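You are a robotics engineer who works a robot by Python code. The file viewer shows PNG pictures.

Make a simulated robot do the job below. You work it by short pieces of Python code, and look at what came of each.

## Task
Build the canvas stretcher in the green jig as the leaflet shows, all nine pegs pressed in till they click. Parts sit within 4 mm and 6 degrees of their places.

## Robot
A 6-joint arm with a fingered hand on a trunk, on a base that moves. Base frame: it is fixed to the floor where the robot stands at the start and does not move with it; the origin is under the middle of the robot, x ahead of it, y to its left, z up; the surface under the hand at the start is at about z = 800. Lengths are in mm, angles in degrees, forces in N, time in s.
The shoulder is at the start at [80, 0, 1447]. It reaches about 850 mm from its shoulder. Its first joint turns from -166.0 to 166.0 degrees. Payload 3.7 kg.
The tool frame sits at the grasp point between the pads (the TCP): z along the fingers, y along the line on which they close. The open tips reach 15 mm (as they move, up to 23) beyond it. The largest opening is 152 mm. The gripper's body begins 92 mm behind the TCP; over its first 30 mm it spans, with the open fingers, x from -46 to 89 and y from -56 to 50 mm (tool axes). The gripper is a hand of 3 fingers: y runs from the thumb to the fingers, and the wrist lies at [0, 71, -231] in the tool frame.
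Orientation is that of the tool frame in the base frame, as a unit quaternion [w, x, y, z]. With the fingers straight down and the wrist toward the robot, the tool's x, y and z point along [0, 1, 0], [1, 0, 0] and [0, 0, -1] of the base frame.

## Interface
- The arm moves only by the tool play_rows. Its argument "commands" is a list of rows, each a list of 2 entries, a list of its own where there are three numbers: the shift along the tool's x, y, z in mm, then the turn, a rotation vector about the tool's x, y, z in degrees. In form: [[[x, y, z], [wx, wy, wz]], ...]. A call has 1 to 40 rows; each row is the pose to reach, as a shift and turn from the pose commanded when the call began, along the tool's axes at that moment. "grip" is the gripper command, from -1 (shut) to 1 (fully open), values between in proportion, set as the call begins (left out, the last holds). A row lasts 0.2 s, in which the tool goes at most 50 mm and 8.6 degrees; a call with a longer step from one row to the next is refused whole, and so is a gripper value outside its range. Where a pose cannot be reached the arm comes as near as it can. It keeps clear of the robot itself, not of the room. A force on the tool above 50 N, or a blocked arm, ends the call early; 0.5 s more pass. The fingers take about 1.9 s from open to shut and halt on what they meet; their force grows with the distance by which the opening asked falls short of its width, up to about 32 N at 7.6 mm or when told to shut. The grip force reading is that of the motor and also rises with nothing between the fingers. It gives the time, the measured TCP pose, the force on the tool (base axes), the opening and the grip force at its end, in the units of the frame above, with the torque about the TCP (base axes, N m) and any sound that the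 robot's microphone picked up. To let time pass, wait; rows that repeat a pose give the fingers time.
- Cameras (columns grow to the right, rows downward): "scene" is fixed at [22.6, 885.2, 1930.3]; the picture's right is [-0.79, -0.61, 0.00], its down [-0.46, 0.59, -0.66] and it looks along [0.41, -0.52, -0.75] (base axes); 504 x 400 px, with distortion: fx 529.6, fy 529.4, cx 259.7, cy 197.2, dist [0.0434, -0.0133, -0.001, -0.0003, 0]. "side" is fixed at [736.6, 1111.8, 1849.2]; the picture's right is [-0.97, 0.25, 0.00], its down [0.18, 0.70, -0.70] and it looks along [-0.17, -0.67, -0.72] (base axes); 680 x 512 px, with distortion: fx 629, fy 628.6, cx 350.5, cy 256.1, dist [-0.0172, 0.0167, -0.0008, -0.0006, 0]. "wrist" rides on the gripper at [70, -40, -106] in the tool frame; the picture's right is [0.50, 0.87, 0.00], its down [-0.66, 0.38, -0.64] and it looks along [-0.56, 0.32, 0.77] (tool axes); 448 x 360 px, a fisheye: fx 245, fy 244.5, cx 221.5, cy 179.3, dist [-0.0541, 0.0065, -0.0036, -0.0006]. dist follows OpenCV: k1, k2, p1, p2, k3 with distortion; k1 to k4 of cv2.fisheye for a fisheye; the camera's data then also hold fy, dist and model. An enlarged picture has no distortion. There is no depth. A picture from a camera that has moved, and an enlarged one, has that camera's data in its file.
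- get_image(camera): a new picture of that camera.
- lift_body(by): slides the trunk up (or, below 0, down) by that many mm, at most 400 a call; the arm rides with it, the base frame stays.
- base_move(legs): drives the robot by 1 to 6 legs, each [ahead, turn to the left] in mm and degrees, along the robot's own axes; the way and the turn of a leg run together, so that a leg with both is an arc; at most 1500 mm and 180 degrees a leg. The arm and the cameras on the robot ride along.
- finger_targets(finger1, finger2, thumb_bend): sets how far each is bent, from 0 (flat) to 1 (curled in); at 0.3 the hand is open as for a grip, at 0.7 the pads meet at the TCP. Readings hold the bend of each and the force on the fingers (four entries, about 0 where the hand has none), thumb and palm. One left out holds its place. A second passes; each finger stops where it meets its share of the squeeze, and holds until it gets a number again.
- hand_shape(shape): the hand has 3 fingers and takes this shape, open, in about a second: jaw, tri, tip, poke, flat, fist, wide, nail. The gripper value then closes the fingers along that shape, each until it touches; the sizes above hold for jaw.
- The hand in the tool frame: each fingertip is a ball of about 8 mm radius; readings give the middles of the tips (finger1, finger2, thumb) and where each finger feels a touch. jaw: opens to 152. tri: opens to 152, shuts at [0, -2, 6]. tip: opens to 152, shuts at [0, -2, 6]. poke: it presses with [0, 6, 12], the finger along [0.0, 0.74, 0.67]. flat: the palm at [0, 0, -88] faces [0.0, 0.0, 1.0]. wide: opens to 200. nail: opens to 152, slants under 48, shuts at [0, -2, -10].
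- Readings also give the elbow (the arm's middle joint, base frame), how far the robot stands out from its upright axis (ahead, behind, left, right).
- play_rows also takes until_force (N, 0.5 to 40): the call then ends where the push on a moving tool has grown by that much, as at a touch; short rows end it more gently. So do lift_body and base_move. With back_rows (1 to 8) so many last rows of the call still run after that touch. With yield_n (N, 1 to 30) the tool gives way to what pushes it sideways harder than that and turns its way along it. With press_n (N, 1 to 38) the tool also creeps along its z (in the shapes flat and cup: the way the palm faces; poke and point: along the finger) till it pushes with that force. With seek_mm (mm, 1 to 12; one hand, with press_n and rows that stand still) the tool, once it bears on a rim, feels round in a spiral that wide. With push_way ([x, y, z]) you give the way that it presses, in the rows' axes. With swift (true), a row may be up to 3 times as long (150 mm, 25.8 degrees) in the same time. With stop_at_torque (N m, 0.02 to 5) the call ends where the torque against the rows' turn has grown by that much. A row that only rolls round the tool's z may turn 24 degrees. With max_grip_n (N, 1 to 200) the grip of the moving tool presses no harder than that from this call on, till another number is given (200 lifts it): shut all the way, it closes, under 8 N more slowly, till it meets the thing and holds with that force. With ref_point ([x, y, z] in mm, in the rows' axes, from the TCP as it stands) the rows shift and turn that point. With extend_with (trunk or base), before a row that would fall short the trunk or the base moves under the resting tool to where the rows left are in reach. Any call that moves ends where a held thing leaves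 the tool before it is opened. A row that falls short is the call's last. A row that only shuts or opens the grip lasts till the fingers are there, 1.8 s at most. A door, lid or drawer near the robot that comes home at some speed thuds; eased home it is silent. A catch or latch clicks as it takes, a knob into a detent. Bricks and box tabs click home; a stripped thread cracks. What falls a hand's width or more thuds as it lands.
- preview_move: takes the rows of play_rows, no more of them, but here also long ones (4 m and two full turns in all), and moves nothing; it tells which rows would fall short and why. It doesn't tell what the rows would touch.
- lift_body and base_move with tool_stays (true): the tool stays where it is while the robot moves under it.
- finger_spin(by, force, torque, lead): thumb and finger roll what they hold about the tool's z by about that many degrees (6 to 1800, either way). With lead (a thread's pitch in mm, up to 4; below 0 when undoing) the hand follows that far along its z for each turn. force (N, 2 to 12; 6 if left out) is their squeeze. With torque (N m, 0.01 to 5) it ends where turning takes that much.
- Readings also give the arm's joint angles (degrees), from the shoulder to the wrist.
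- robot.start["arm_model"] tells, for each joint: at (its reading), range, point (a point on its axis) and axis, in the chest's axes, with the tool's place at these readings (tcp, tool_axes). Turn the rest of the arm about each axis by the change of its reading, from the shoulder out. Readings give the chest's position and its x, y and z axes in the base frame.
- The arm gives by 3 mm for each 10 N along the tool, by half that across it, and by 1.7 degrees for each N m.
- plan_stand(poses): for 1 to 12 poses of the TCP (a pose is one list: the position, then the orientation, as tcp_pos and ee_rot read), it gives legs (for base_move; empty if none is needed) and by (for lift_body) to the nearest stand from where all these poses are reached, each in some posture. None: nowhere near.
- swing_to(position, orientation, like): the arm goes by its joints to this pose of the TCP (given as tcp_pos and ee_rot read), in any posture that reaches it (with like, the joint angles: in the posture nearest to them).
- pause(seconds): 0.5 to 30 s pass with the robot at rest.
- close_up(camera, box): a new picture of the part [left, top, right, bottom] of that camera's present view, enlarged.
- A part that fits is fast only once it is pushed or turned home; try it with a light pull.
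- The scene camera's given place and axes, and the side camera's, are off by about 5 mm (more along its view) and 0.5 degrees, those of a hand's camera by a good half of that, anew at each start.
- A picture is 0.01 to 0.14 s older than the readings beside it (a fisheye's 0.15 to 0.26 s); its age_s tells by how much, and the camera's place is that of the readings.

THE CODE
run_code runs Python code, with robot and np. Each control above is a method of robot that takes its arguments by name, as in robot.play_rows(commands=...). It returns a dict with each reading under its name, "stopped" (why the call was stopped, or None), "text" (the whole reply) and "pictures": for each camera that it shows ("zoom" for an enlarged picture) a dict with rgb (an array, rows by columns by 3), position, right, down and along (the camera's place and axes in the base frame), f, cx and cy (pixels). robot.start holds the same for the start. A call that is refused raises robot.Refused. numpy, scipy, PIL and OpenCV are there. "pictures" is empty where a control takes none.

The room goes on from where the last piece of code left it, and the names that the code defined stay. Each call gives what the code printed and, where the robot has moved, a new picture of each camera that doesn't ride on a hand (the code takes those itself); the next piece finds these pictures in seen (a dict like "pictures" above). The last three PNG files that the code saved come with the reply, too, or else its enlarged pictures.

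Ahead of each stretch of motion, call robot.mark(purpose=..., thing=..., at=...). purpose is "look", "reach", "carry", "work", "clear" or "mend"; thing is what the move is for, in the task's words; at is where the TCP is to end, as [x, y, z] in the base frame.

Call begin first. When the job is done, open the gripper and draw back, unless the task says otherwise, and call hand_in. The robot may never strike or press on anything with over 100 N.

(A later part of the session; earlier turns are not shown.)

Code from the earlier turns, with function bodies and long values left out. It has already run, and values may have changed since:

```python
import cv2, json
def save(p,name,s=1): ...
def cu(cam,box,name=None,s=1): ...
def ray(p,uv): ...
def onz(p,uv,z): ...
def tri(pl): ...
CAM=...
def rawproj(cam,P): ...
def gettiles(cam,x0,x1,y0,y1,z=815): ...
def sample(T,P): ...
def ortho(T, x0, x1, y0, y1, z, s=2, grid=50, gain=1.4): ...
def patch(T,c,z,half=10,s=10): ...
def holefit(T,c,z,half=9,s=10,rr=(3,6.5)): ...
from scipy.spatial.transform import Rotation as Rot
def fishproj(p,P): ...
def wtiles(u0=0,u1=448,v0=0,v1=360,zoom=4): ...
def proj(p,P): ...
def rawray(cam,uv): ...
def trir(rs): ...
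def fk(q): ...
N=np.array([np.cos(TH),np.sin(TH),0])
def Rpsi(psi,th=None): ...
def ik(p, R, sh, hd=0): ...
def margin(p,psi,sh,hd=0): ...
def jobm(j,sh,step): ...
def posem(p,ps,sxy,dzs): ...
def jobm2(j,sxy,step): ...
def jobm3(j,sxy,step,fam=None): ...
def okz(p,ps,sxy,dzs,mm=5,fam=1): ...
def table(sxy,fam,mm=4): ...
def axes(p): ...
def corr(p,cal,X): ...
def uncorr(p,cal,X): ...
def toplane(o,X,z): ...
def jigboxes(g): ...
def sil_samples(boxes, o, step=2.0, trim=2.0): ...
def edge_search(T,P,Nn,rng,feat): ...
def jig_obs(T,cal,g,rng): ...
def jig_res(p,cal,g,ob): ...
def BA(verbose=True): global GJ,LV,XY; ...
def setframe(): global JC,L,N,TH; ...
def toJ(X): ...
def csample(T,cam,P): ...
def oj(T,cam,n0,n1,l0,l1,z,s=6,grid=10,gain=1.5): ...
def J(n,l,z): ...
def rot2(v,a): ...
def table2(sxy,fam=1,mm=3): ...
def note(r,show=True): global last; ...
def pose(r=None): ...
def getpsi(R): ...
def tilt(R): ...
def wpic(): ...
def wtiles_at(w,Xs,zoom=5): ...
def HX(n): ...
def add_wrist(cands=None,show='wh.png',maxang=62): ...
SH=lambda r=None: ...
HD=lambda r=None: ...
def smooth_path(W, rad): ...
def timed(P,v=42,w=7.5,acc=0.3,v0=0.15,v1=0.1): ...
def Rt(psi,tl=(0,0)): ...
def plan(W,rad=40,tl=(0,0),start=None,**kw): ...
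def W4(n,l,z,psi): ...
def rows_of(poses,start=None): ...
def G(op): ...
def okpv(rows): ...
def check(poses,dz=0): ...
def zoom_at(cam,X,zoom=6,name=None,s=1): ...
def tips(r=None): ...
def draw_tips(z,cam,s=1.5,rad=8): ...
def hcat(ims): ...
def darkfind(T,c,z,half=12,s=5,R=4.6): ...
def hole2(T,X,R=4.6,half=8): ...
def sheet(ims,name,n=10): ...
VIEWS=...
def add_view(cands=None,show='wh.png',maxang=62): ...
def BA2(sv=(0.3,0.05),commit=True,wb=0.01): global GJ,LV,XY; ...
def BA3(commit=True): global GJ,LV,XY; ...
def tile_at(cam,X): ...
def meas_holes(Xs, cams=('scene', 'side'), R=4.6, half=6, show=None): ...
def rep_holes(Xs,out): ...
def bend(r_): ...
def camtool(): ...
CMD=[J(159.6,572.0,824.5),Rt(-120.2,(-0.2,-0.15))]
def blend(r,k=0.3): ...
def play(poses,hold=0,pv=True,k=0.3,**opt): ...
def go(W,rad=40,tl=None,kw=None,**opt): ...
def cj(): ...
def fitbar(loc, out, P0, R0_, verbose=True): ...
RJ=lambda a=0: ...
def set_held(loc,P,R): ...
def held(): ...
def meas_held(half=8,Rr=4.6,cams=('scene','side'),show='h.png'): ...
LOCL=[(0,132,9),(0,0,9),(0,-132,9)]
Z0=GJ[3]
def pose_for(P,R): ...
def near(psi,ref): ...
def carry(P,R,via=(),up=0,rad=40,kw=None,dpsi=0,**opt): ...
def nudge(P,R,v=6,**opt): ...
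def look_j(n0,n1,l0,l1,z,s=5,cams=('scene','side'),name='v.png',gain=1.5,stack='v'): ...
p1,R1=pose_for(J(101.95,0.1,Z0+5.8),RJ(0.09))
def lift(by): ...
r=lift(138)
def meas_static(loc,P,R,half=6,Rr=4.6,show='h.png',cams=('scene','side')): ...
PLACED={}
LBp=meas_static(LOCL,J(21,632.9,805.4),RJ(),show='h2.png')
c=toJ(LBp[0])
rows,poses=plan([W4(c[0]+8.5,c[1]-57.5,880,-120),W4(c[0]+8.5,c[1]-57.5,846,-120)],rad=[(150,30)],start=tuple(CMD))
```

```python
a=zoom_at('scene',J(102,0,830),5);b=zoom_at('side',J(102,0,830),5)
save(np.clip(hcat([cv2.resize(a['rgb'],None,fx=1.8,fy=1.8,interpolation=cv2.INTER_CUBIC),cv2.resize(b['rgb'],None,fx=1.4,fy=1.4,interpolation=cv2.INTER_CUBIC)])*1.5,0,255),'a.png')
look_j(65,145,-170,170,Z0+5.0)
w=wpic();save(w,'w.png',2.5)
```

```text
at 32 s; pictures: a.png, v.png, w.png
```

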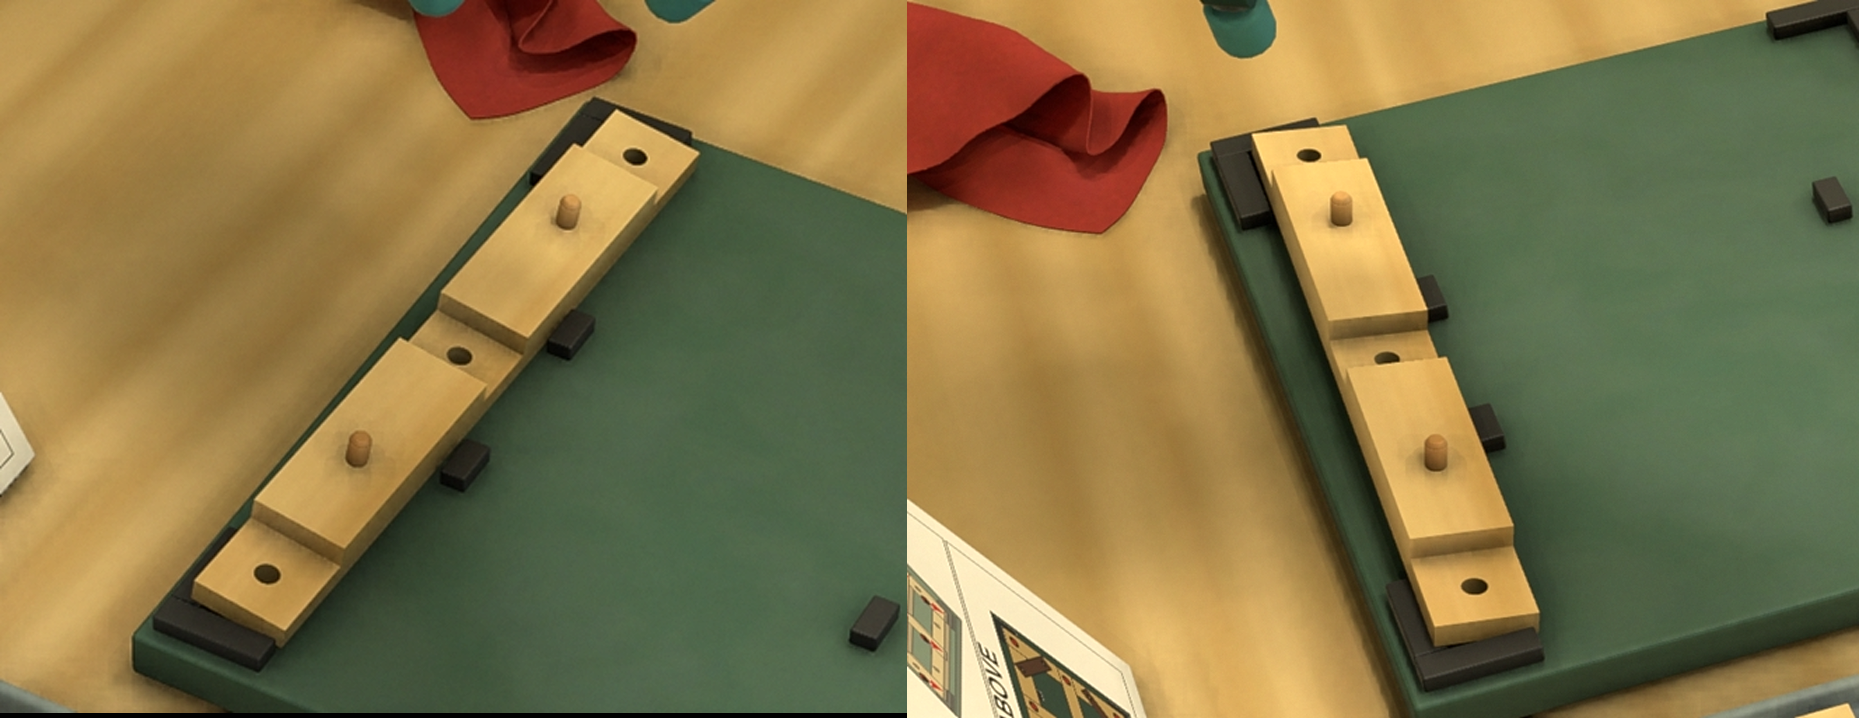

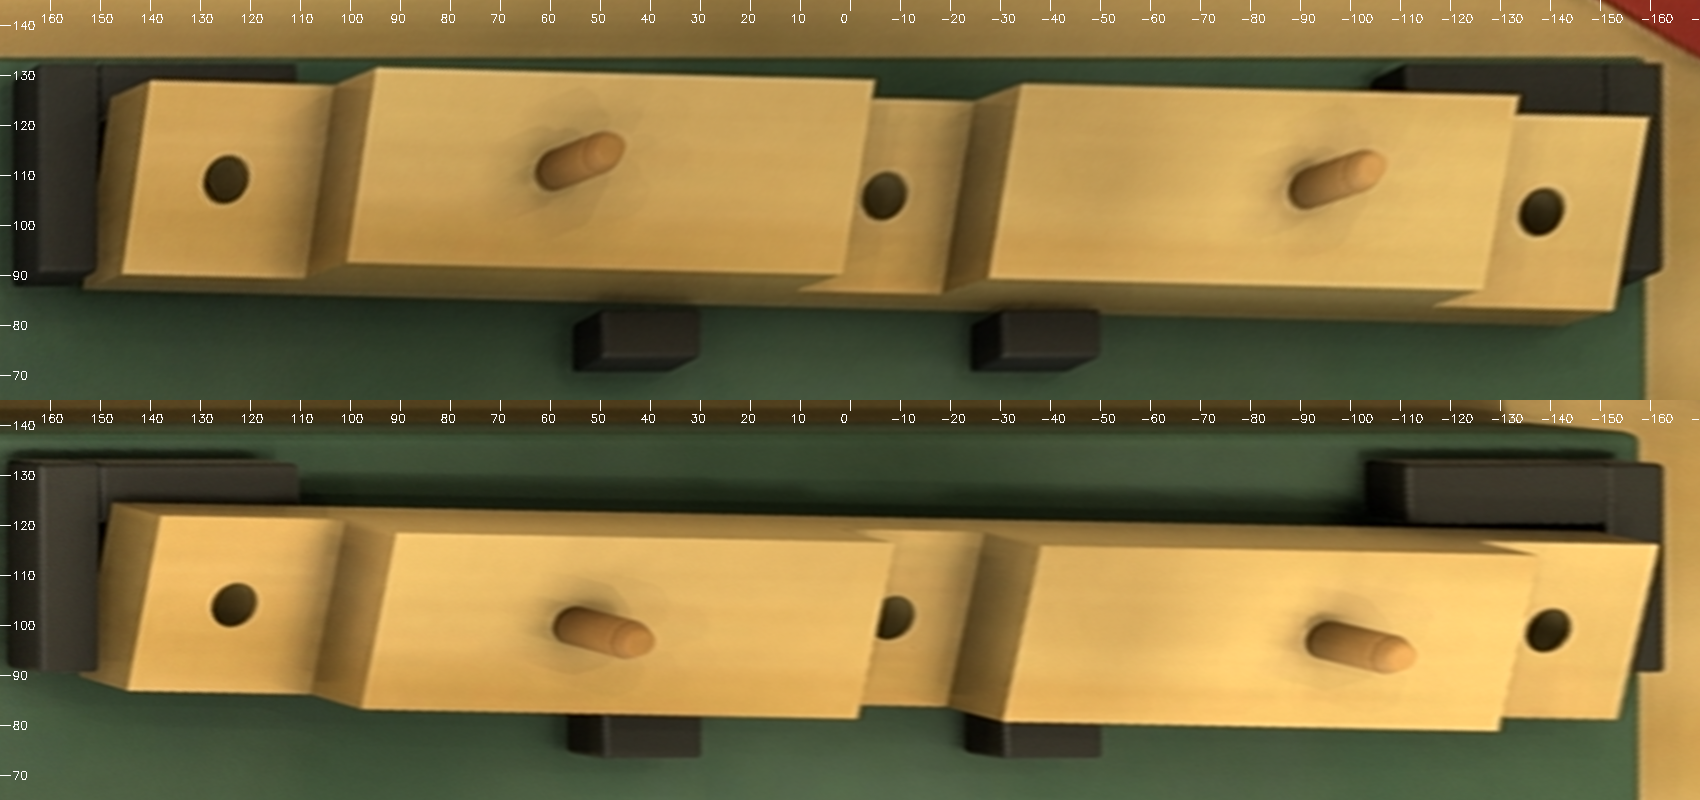

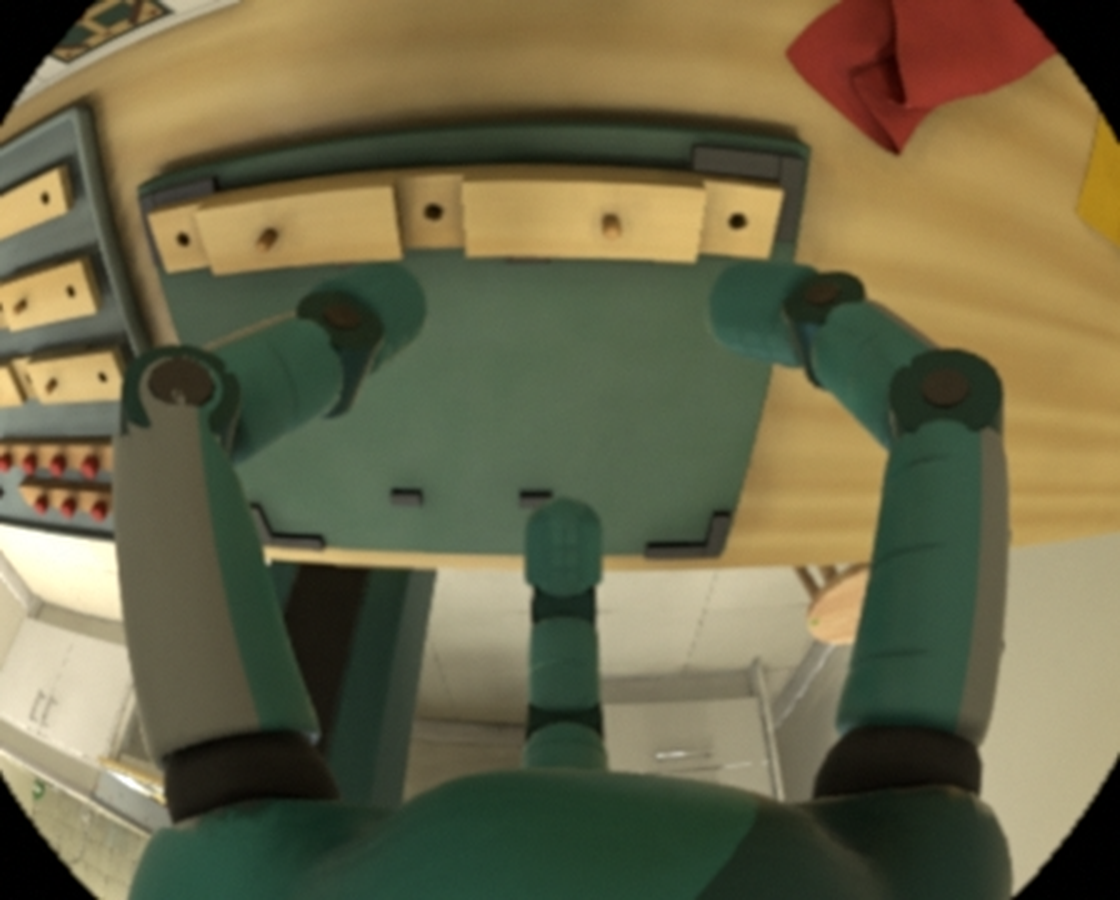

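```python
for dz in (-60,-80,-100,-120): print(dz,check([(J(114,3,841),Rt(-120)),(J(104,3,841),Rt(-120)),(J(114,3,870),Rt(-120))],dz))
robot.mark(purpose='mend',thing='first long bar',at=J(104.5,3,841).round().tolist())
r=lift(-100)
r=go([W4(115,3,868,-120),W4(115,3,841.5,-120)],rad=[(30,14)],tl=(0,0),kw=dict(v=22));print(toJ(tips()).round(1))
r=go([W4(104.3,3,840.5,-120)],kw=dict(v=2.5,acc=0.6),until_force=6);print(toJ(tips()).round(1))
meas_static(LOCL,J(101.5,-0.3,821),RJ());
look_j(65,145,-170,170,Z0+5.0)
```

```text
-60 [-99, 2.9, 7.5]
-80 [5.1, 8.3, 12.5]
-100 [10.3, 13.5, 16.1]
-120 [15.1, 15.9, 12.6]
t 33.5 J [105.   -56.51 877.9 ] psi -120.34 tilt [ 1.05 -0.12] F [-0.3, -0.1, -0.7] M [0.0, 0.02, -0.01] open 70.6 grip 0.0 [0.1, 0.0, 0.0, 0.0, 0.0, 0.0] chest 1366.0 q [52.9, 52.5, 0.0, 27.9, 38.9, -93.5, 71.6] STOP None {}
t 35.4 J [114.83   2.29 842.6 ] psi -119.87 tilt [0.22 0.29] F [0.0, 0.8, -0.6] M [-0.02, 0.0, 0.02] open 70.6 grip 0.1 [0.1, 0.0, 0.0, 0.0, 0.0, 0.1] chest 1366.0 q [47.3, 41.5, 0.0, 42.7, 39.1, -92.9, 78.0] STOP None {"joints allow a turn about the tool's z of": [80.0, -20.0]}
   err [-0.17 -0.71  1.1 ]
[[135.2 -34.3 836.1]
 [ 70.4   2.  836.9]
 [136.5  39.1 836.6]]
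t 36.9 J [105.63   3.66 840.6 ] psi -119.76 tilt [0.18 0.18] F [2.7, -0.3, -0.2] M [0.04, -0.01, 0.02] open 70.9 grip 0.0 [1.2, 0.0, 0.0, 0.0, 1.3, 0.0] chest 1366.5 q [47.9, 39.0, 0.0, 47.4, 39.2, -94.9, 78.8] STOP None {'touch': [[31.9, 25.0, 6.9], None, [-5.7, -39.5, 7.2]], "joints allow a turn about the tool's z of": [80.0, -30.0]}
   err [1.33 0.66 0.1 ]
[[128.1 -33.9 834.3]
 [ 61.2   3.2 834.8]
 [127.5  41.4 834.6]]
  bar holes [[100.99, 132.15, 830.69], [100.99, 0.15, 830.51], [100.99, -131.85, 830.32]] rms 0.02 [['scene', 'side'], ['scene'], ['scene']]
at 37 s; pictures: scene, side, h.png, v.png
```

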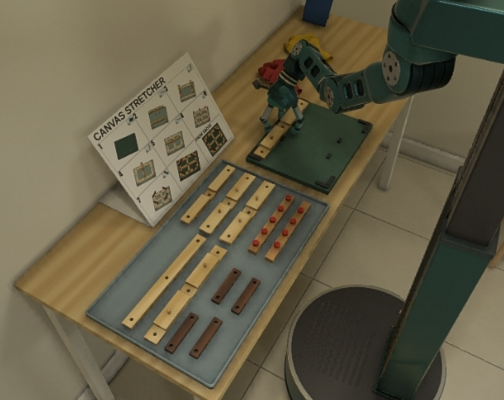

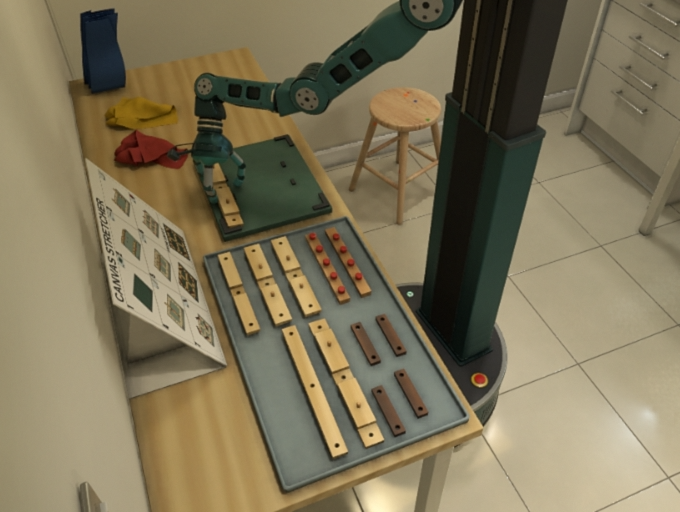

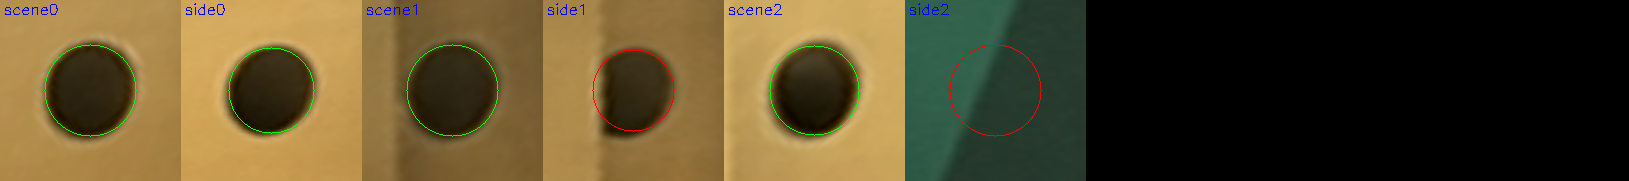

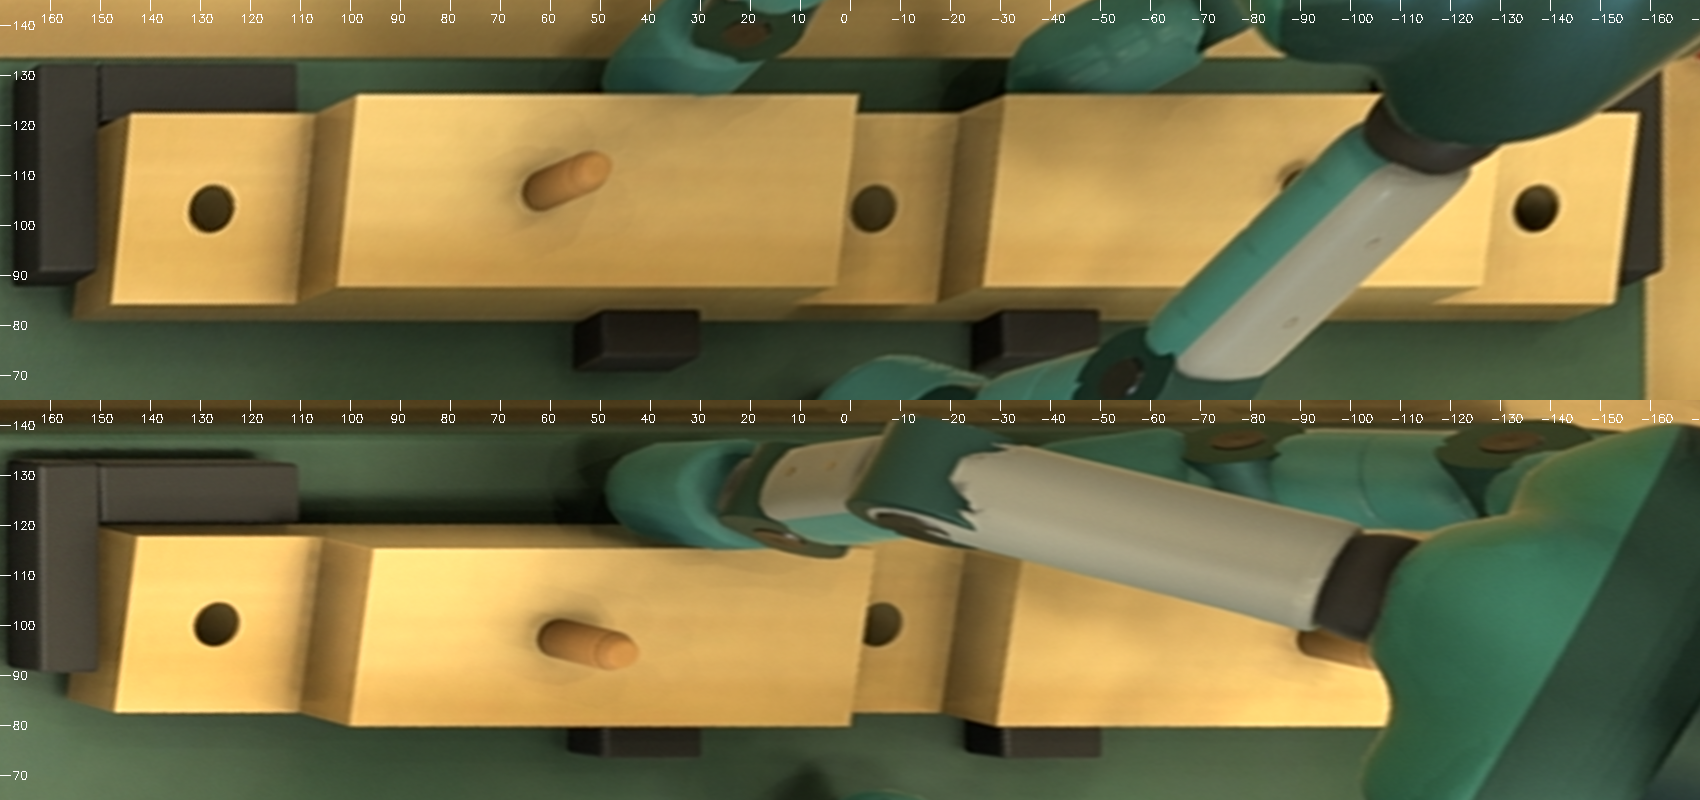

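```python
robot.mark(purpose='clear',thing='first long bar',at=J(112,3,840).round().tolist())
r=go([W4(111.5,3,839.7,-120)],kw=dict(v=4,acc=0.6));print(toJ(tips()).round(1))
PLACED['LA']=meas_static(LOCL,J(101.5,-0.3,820.2),RJ());
```

```text
t 37.9 J [111.01   2.42 840.2 ] psi -119.87 tilt [0.22 0.29] F [0.1, 0.0, 0.5] M [-0.02, 0.04, 0.01] open 71.2 grip 0.0 [0.0, 0.0, 0.0, 0.0, 0.0, 0.1] chest 1365.2 q [47.5, 40.6, 0.0, 44.0, 39.1, -93.3, 78.1] STOP None {"joints allow a turn about the tool's z of": [80.0, -20.0]}
   err [-0.49 -0.58  0.5 ]
[[133.4 -35.2 833.8]
 [ 66.6   2.1 834.5]
 [133.   40.1 834.1]]
  bar holes [[101.31, 132.28, 828.82], [101.31, 0.28, 828.66], [101.31, -131.72, 828.5]] rms 0.05 [['scene', 'side'], ['scene', 'side'], ['scene']]
at 38 s; pictures: scene, side, h.png
```

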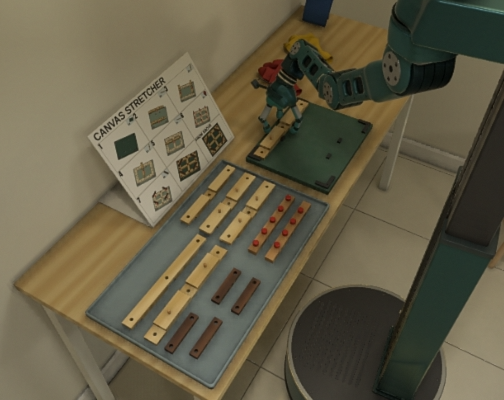

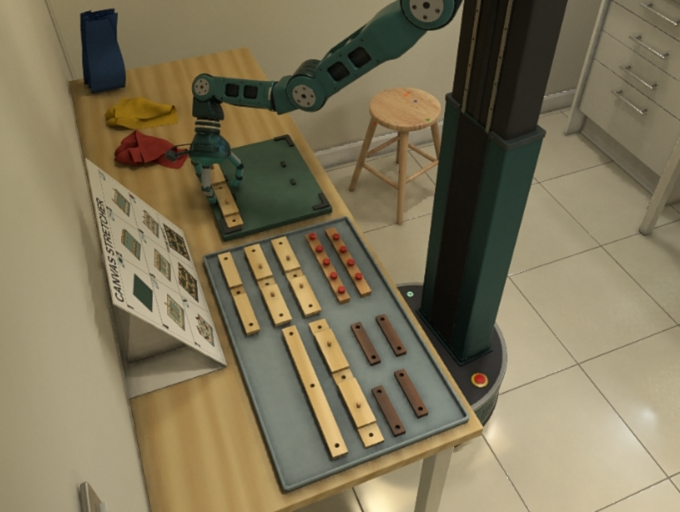

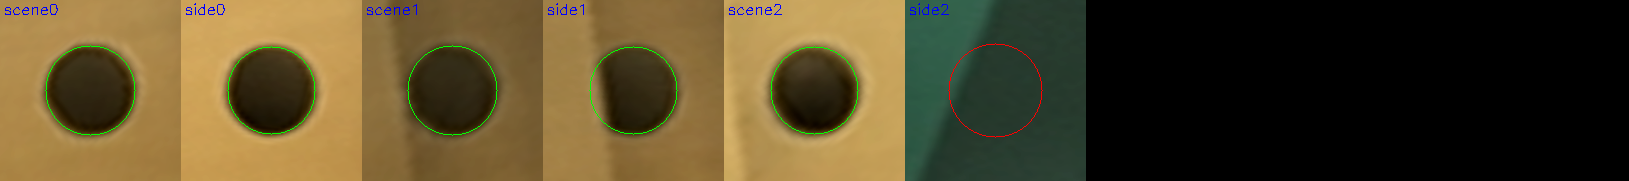

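```python
Z0=819.7
robot.mark(purpose='clear',thing='first long bar',at=(CMD[0]+[0,0,105]).round().tolist())
r=lift(104)
PLACED['LA']=meas_static(LOCL,J(101.5,-0.3,Z0),RJ());
c=toJ(LBp[0])
robot.mark(purpose='reach',thing='second long bar',at=J(c[0]+8.5,c[1]-57.5,824.5).round().tolist())
r=go([W4(c[0]+8.5,c[1]-57.5,885,-120),W4(c[0]+8.5,c[1]-57.5,845,-120)],rad=[(150,30)],tl=(0,0),grip=G(64),kw=dict(acc=0.25,v1=0.05))
print(toJ(tips()).round(1))
w=add_view(show='wh.png')
p,R=pose();save(np.vstack([hcat([draw_tips(zoom_at(c_,p+[0,0,10]),c_,s=1.3) for c_ in CAM])]),'f.png')
```

```text
t 39.8 J [110.92   3.94 943.  ] psi -119.87 tilt [0.18 0.18] F [0.4, 0.6, 0.5] M [0.01, 0.0, 0.0] open 71.2 grip 0.0 [0.0, 0.1, 0.0, 0.0, 0.1, 0.0] chest 1467.8 q [47.5, 40.5, 0.0, 44.6, 39.1, -93.7, 78.3] STOP None {}
  bar holes [[101.32, 132.25, 828.76], [101.29, 0.25, 828.61], [101.27, -131.75, 828.47]] rms 0.05 [['scene', 'side'], ['scene', 'side'], ['scene']]
t 43.8 J [ 32.17 576.59 843.4 ] psi -120.34 tilt [0.04 0.11] F [0.1, 0.3, -0.2] M [0.01, 0.01, -0.01] open 64.5 grip 0.0 [0.0, 0.0, 0.1, 0.1, 0.1, 0.1] chest 1467.8 q [-32.4, 16.9, 0.0, 63.5, 19.3, -44.0, 149.5] STOP None {"joints allow a turn about the tool's z of": [10.0, -70.0]}
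   err [ 2.71  1.18 -1.6 ]
[[ 52.2 541.6 837.4]
 [ -9.1 577.3 838.1]
 [ 52.  610.9 837.6]]
cam in tool [  70.87  -38.47 -105.95] [-36.23 -20.96  57.59]
LC2 [ 0.  -1.8]; LC3 [-2.5  0.3]; SA1 [0.9 1.9]; B2a [ 3.7 -1. ]; B2b [3.4 0.5];
at 44 s; pictures: scene, side, h.png, wh.png, f.png
```

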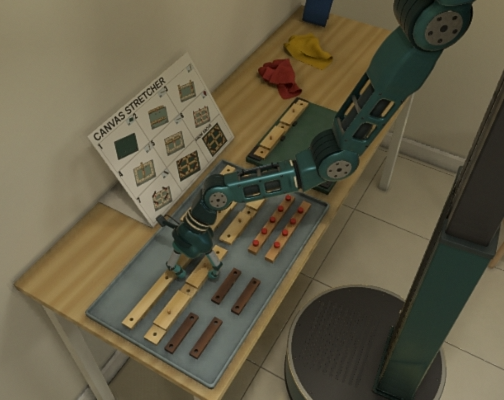

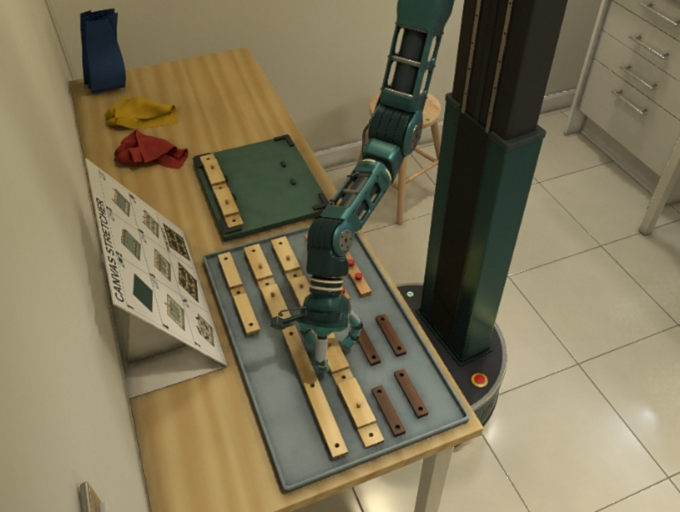

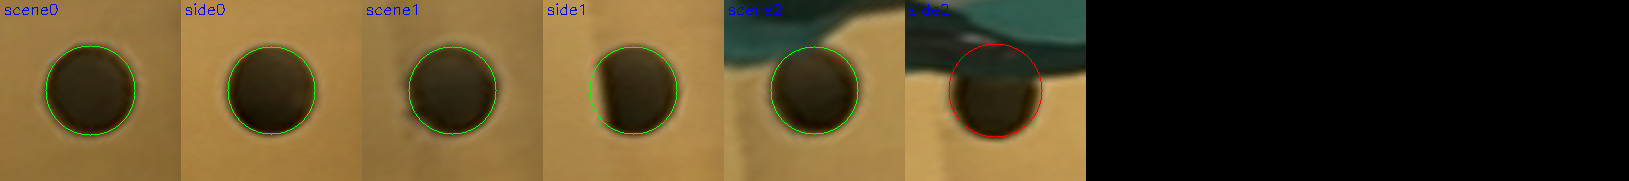

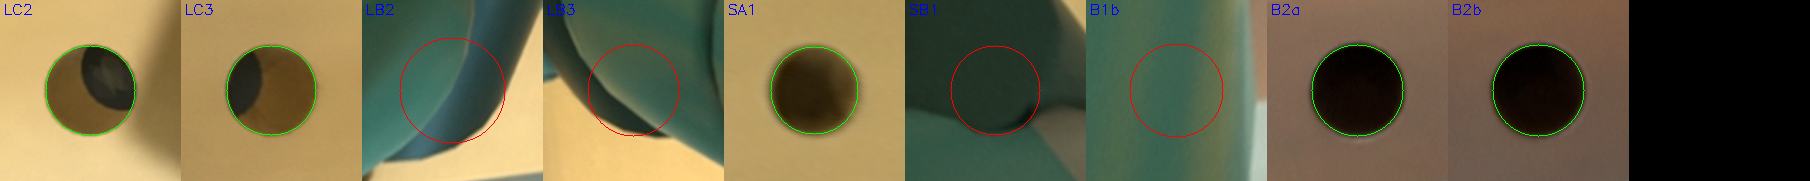

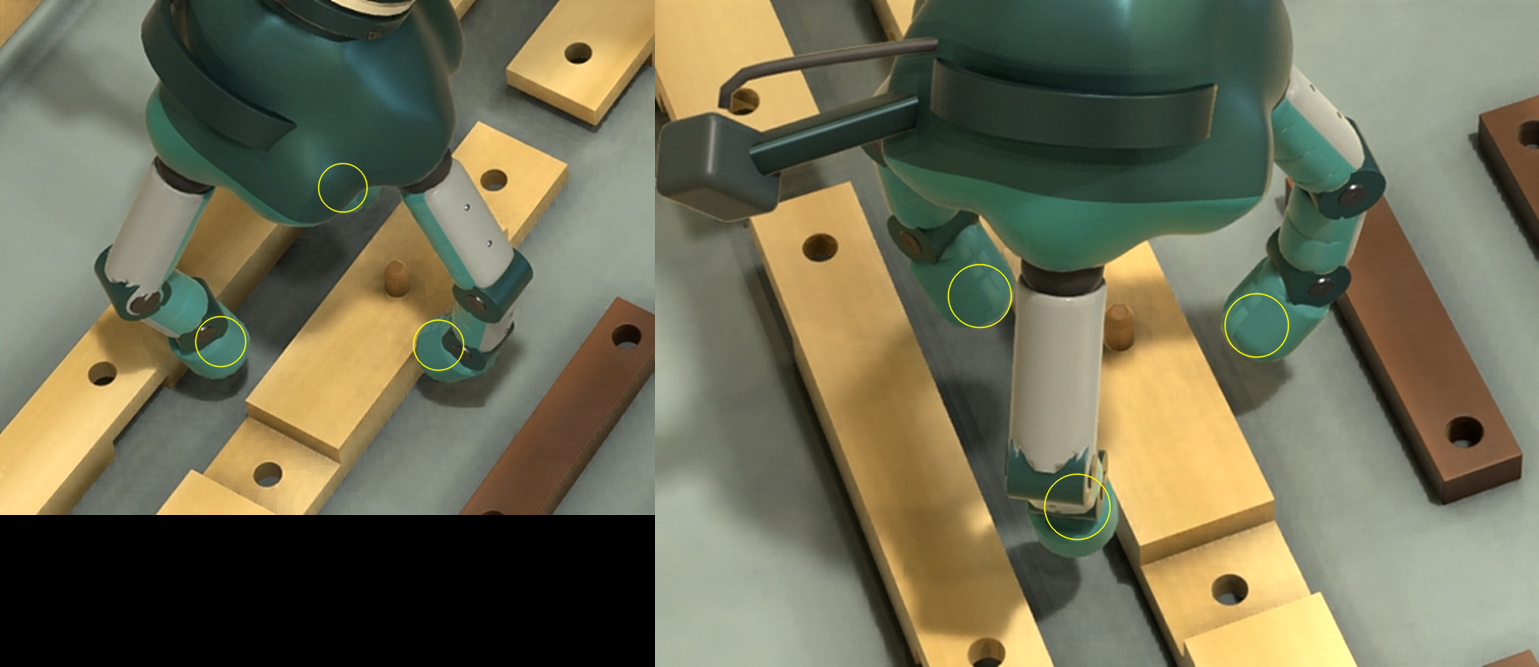

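```python
VIEWS.pop()
r=go([W4(c[0]+8.3,c[1]-57.5,824.5,-120)],kw=dict(v=10,acc=0.5));print(toJ(tips()).round(1))
r=note(robot.finger_targets(finger2=0.64));print(r['fingertips'],toJ(tips()).round(1));blend(r,0.2)
P,R,H=meas_static(LOCL,LBp[0]+2.5*N,RJ());set_held(LOCL,P,R)
```

```text
t 45.0 J [ 32.08 576.7  823.7 ] psi -120.23 tilt [0.04 0.11] F [0.7, 0.3, -0.4] M [0.03, 0.02, -0.03] open 64.5 grip 0.1 [0.0, 0.0, 0.1, 0.0, 0.0, 0.0] chest 1467.8 q [-32.5, 17.9, 0.0, 57.7, 21.2, -39.4, 147.0] STOP None {"joints allow a turn about the tool's z of": [10.0, -60.0]}
   err [ 2.82  1.29 -0.8 ]
[[ 52.2 541.7 817.7]
 [ -9.2 577.4 818.4]
 [ 51.8 611.  817.9]]
t 45.9 J [ 30.36 576.63 825.1 ] psi -120.23 tilt [0.04 0.11] F [-0.5, 0.4, 2.7] M [-0.06, 0.08, 0.03] open 57.2 grip 7.5 [3.9, 8.5, 0.0, 0.0, 3.1, 0.0] chest 1468.1 q [-32.4, 17.8, 0.0, 57.9, 21.3, -39.7, 147.0] STOP None {'mean force': [-0.31, -0.33, 0.91], 'touch': [[30.9, 23.9, 6.2], [-19.0, 11.3, 9.5], [-5.7, -37.3, 6.3]]}
[[36.0, 20.5, 5.7], [-23.5, 14.4, 9.6], [-0.4, -40.6, 6.2]] [[ 51.1 540.8 819.3]
 [  2.8 576.  815.6]
 [ 50.4 611.9 818.9]]
  bar holes [[24.77, 764.7, 814.62], [24.88, 632.7, 814.69], [24.99, 500.7, 814.77]] rms 0.02 [['scene', 'side'], ['scene', 'side'], ['scene']]
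at 46 s; pictures: scene, side, h.png
```

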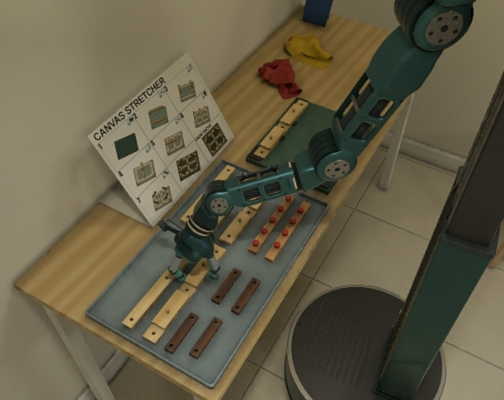

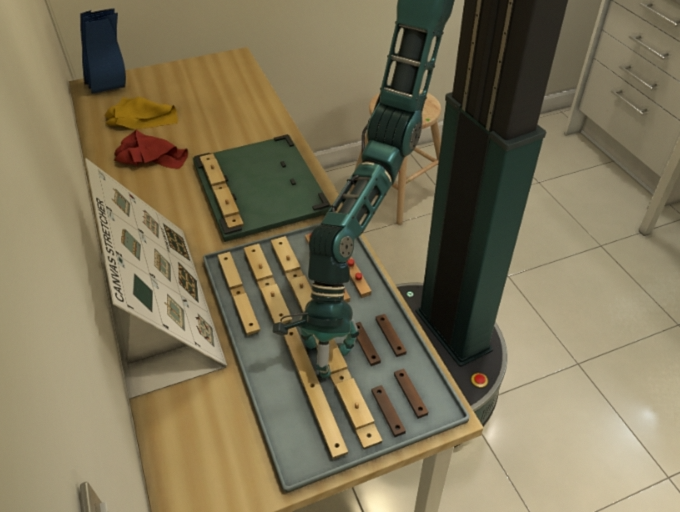

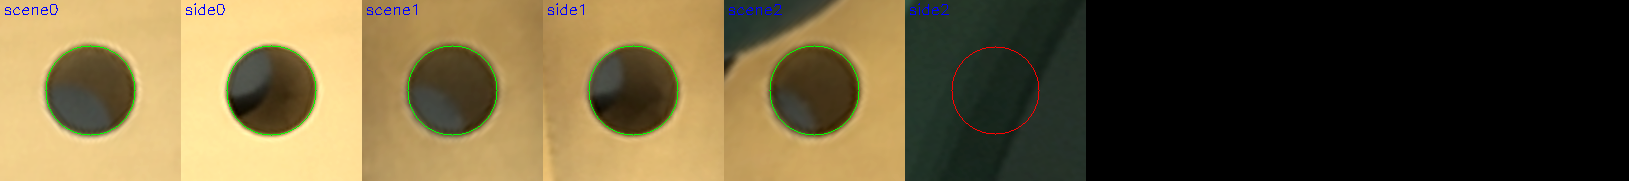

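```python
def sag(P,R,deg,axis,at):
    Q=Rot.from_rotvec(np.radians(deg)*axis).as_matrix();return at+Q@(P-at),Q@R
P,R=held();set_held(LOCL,*sag(P,R,-0.7,N,CMD[0]-[0,0,6]))
c=cj();p,_=pose_for(J(-102,0,Z0+13),RJ())
robot.mark(purpose='carry',thing='second long bar',at=(p-[0,0,13]).round().tolist())
r=carry(J(-102,0,Z0+12),RJ(),via=[W4(c[0],c[1],c[2]+58,c[3])],up=28,rad=[(25,70),(110,22)],kw=dict(v=40,acc=0.16,v0=0.1,v1=0.04),hold=1);print(r['fingertips'])
P,R,H=meas_held(half=10)
```

```text
t 50.8 J [-94.74 -57.01 851.8 ] psi -120.34 tilt [ 0.43 -0.15] F [-0.9, 0.2, -0.1] M [-0.06, -0.01, 0.0] open 57.0 grip 6.5 [3.3, 6.9, 0.1, 0.0, 3.3, 0.0] chest 1467.5 q [72.6, 27.2, 0.0, 48.7, 32.1, -100.8, 53.0] STOP None {'touch': [[30.6, 23.5, 7.0], [-17.5, 11.4, 9.9], [-4.8, -38.1, 7.4]], "joints allow a turn about the tool's z of": [110.0, -230.0]}
   err [ 2.03 -0.19  1.4 ]
[[36.0, 20.5, 5.7], [-23.5, 14.4, 9.6], [-0.4, -40.6, 6.2]]
  bar holes [[-98.9, 129.73, 839.21], [-99.3, -2.26, 841.03], [-99.7, -134.25, 842.85]] rms 0.03 [['scene', 'side'], ['scene', 'side'], ['scene']]
at 51 s; pictures: scene, side, h.png
```

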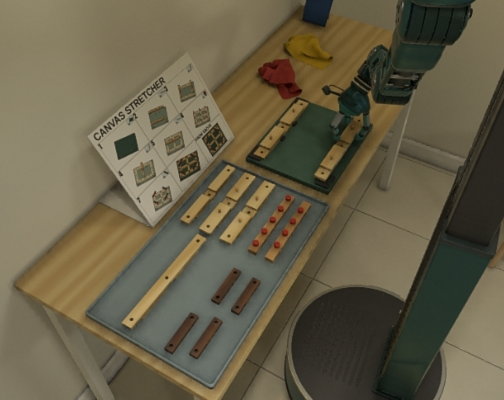

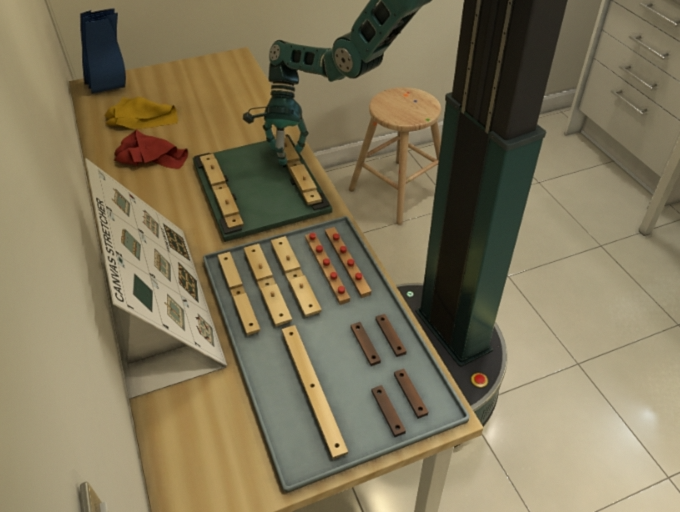

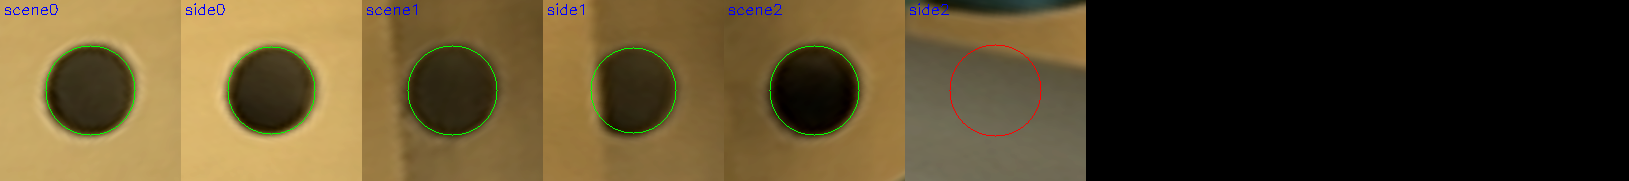

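```python
r=nudge(J(-102.1,-0.1,Z0+7.5),RJ(-0.05),v=4,hold=1)
P,R,H=meas_held()
```

```text
t 51.7 J [-98.28 -56.32 846.8 ] psi -120.34 tilt [ 1.41 -0.13] F [1.0, -1.0, -0.6] M [-0.04, -0.01, -0.04] open 57.2 grip 7.1 [3.0, 6.6, 0.0, 0.1, 4.5, 0.0] chest 1467.5 q [73.2, 27.6, 0.0, 46.7, 32.1, -100.3, 51.9] STOP None {'touch': [[30.6, 24.1, 7.3], [-18.2, 10.5, 9.4], [-4.5, -38.3, 7.2]], "joints allow a turn about the tool's z of": [110.0, -230.0]}
   err [ 0.55 -1.48  1.56]
  bar holes [[-102.53, 132.54, 835.48], [-103.47, 0.54, 835.9], [-104.42, -131.45, 836.32]] rms 0.03 [['scene', 'side'], ['scene'], ['scene']]
at 52 s; pictures: scene, side, h.png
```

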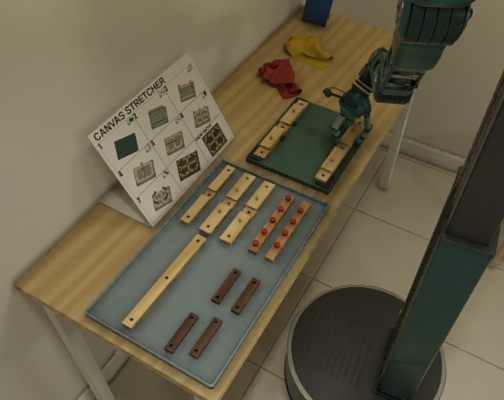

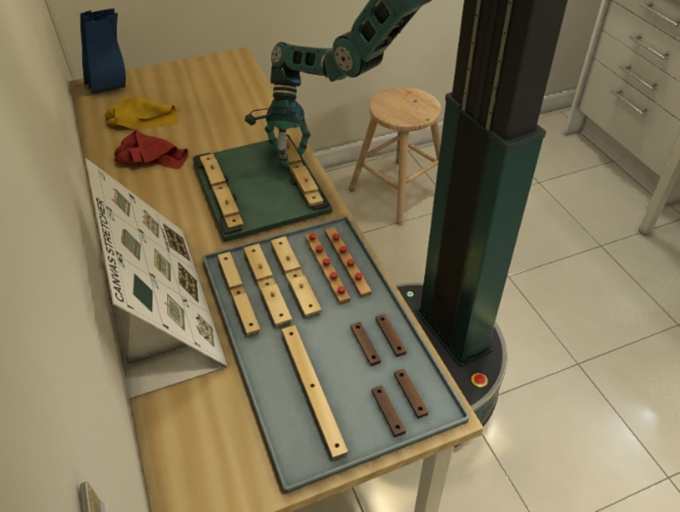

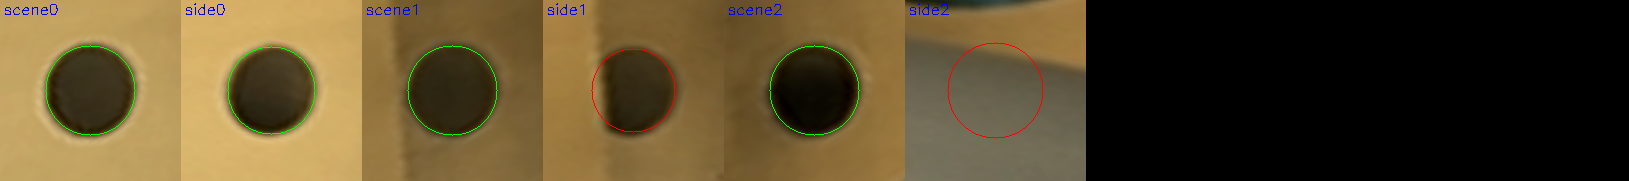

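```python
def part_way(Pn,Rn,g=0.7,gz=1.0):
    P,R=held();d=Pn-P;d=np.r_[d[:2]*g,d[2]*gz];v=Rot.from_matrix(Rn@R.T).as_rotvec()
    return P+d,Rot.from_rotvec(v*g).as_matrix()@R
r=nudge(*part_way(J(-102.1,-0.1,Z0+7.2),RJ(),0.7),v=3,hold=1)
P,R,H=meas_held()
look_j(-145,-65,-170,170,Z0+6.5)
```

```text
t 52.4 J [-98.45 -56.8  848.  ] psi -120.01 tilt [1.63 0.17] F [-0.1, -0.9, 1.1] M [-0.04, 0.04, -0.04] open 57.2 grip 6.6 [2.7, 7.2, 0.0, 0.1, 4.3, 0.0] chest 1467.5 q [73.0, 28.4, 0.0, 44.9, 31.9, -100.0, 51.7] STOP None {'touch': [[31.9, 24.5, 6.9], [-18.5, 11.1, 10.0], [-5.1, -37.8, 6.9]], "joints allow a turn about the tool's z of": [110.0, -40.0]}
   err [-0.86 -1.51  2.89]
  bar holes [[-102.85, 132.54, 834.92], [-103.49, 0.54, 835.51], [-104.13, -131.45, 836.09]] rms 0.05 [['scene', 'side'], ['scene', 'side'], ['scene']]
at 52 s; pictures: scene, side, h.png, v.png
```

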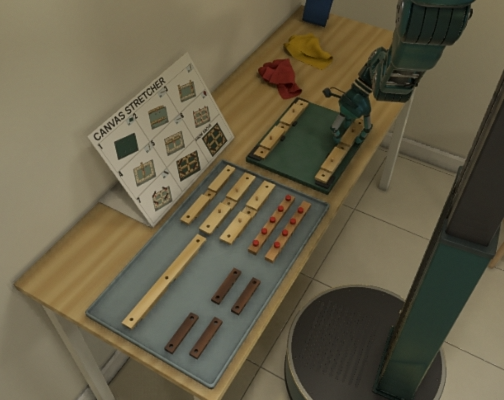

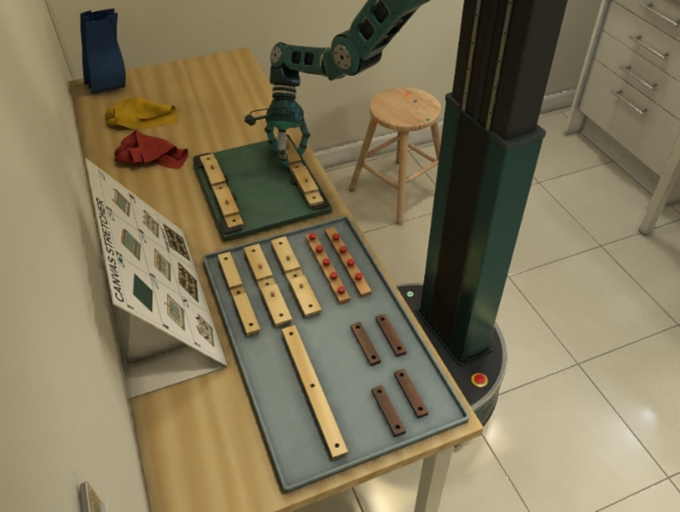

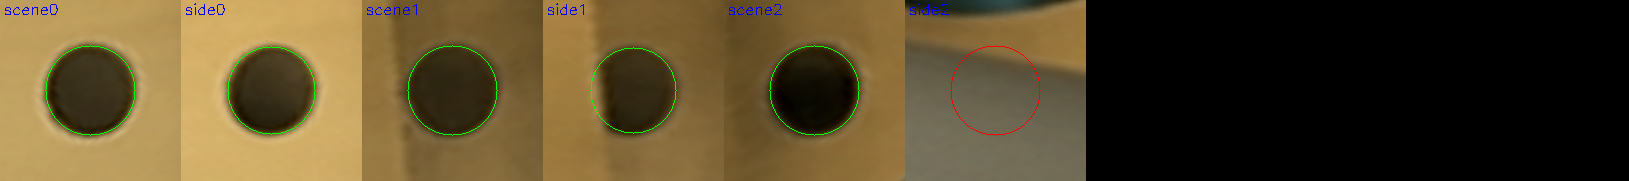

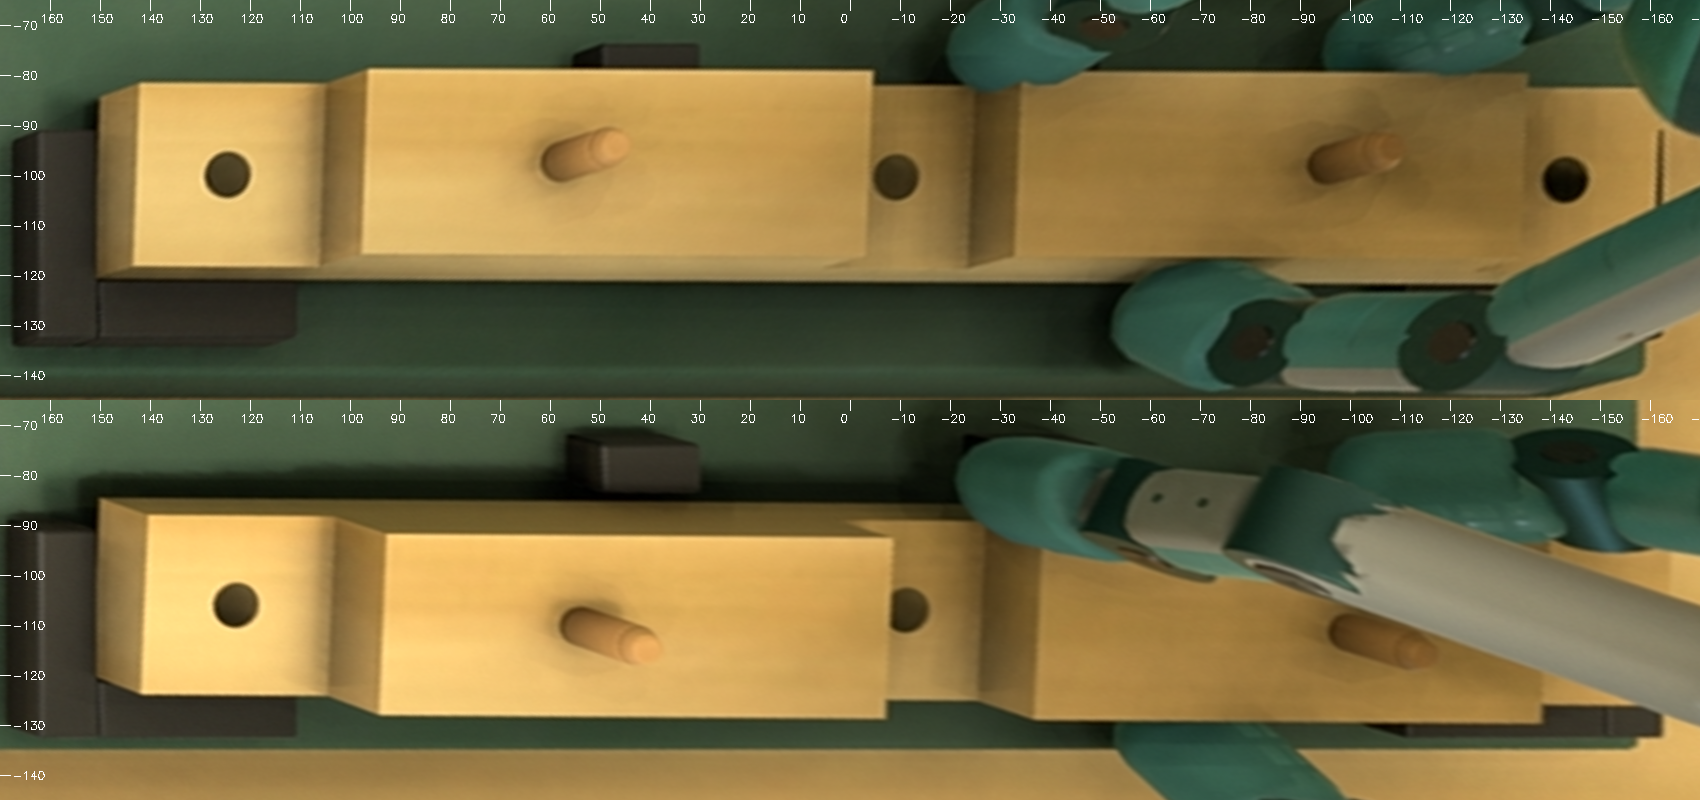

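```python
P,R=held()
p1,R1=pose_for(J(-102.0,-0.1,P[2]),Rot.from_rotvec([0,0,np.radians(0.2)]).as_matrix()@R)
p0,R0c=CMD
poses=[((p0+p1)/2,R1),(p1,R1),(p1,R1)]+[(p1-np.array([0,0,d]),R1) for d in (0.7,1.5,3,4.5,6)]
r=play(poses,k=0,until_force=4)
P,R,H=meas_held()
```

```text
t 54.2 J [-96.67 -56.34 842.9 ] psi -119.53 tilt [1.63 0.17] F [-0.8, -1.0, 3.1] M [0.0, -0.05, -0.02] open 57.3 grip 7.9 [3.7, 7.4, 0.0, 0.0, 3.7, 0.0] chest 1467.7 q [72.8, 29.6, 0.0, 41.8, 31.7, -98.4, 50.3] STOP None {'touch': [[30.3, 24.4, 6.8], [-18.3, 11.3, 9.0], [-3.8, -37.9, 6.6]], "joints allow a turn about the tool's z of": [110.0, -30.0]}
   err [-0.76 -0.47  3.79]
  bar holes [[-101.35, 127.3, 827.83], [-100.47, -4.69, 828.39], [-99.58, -136.69, 828.95]] rms 0.06 [['scene'], ['scene'], ['scene']]
at 54 s; pictures: scene, side, h.png
```

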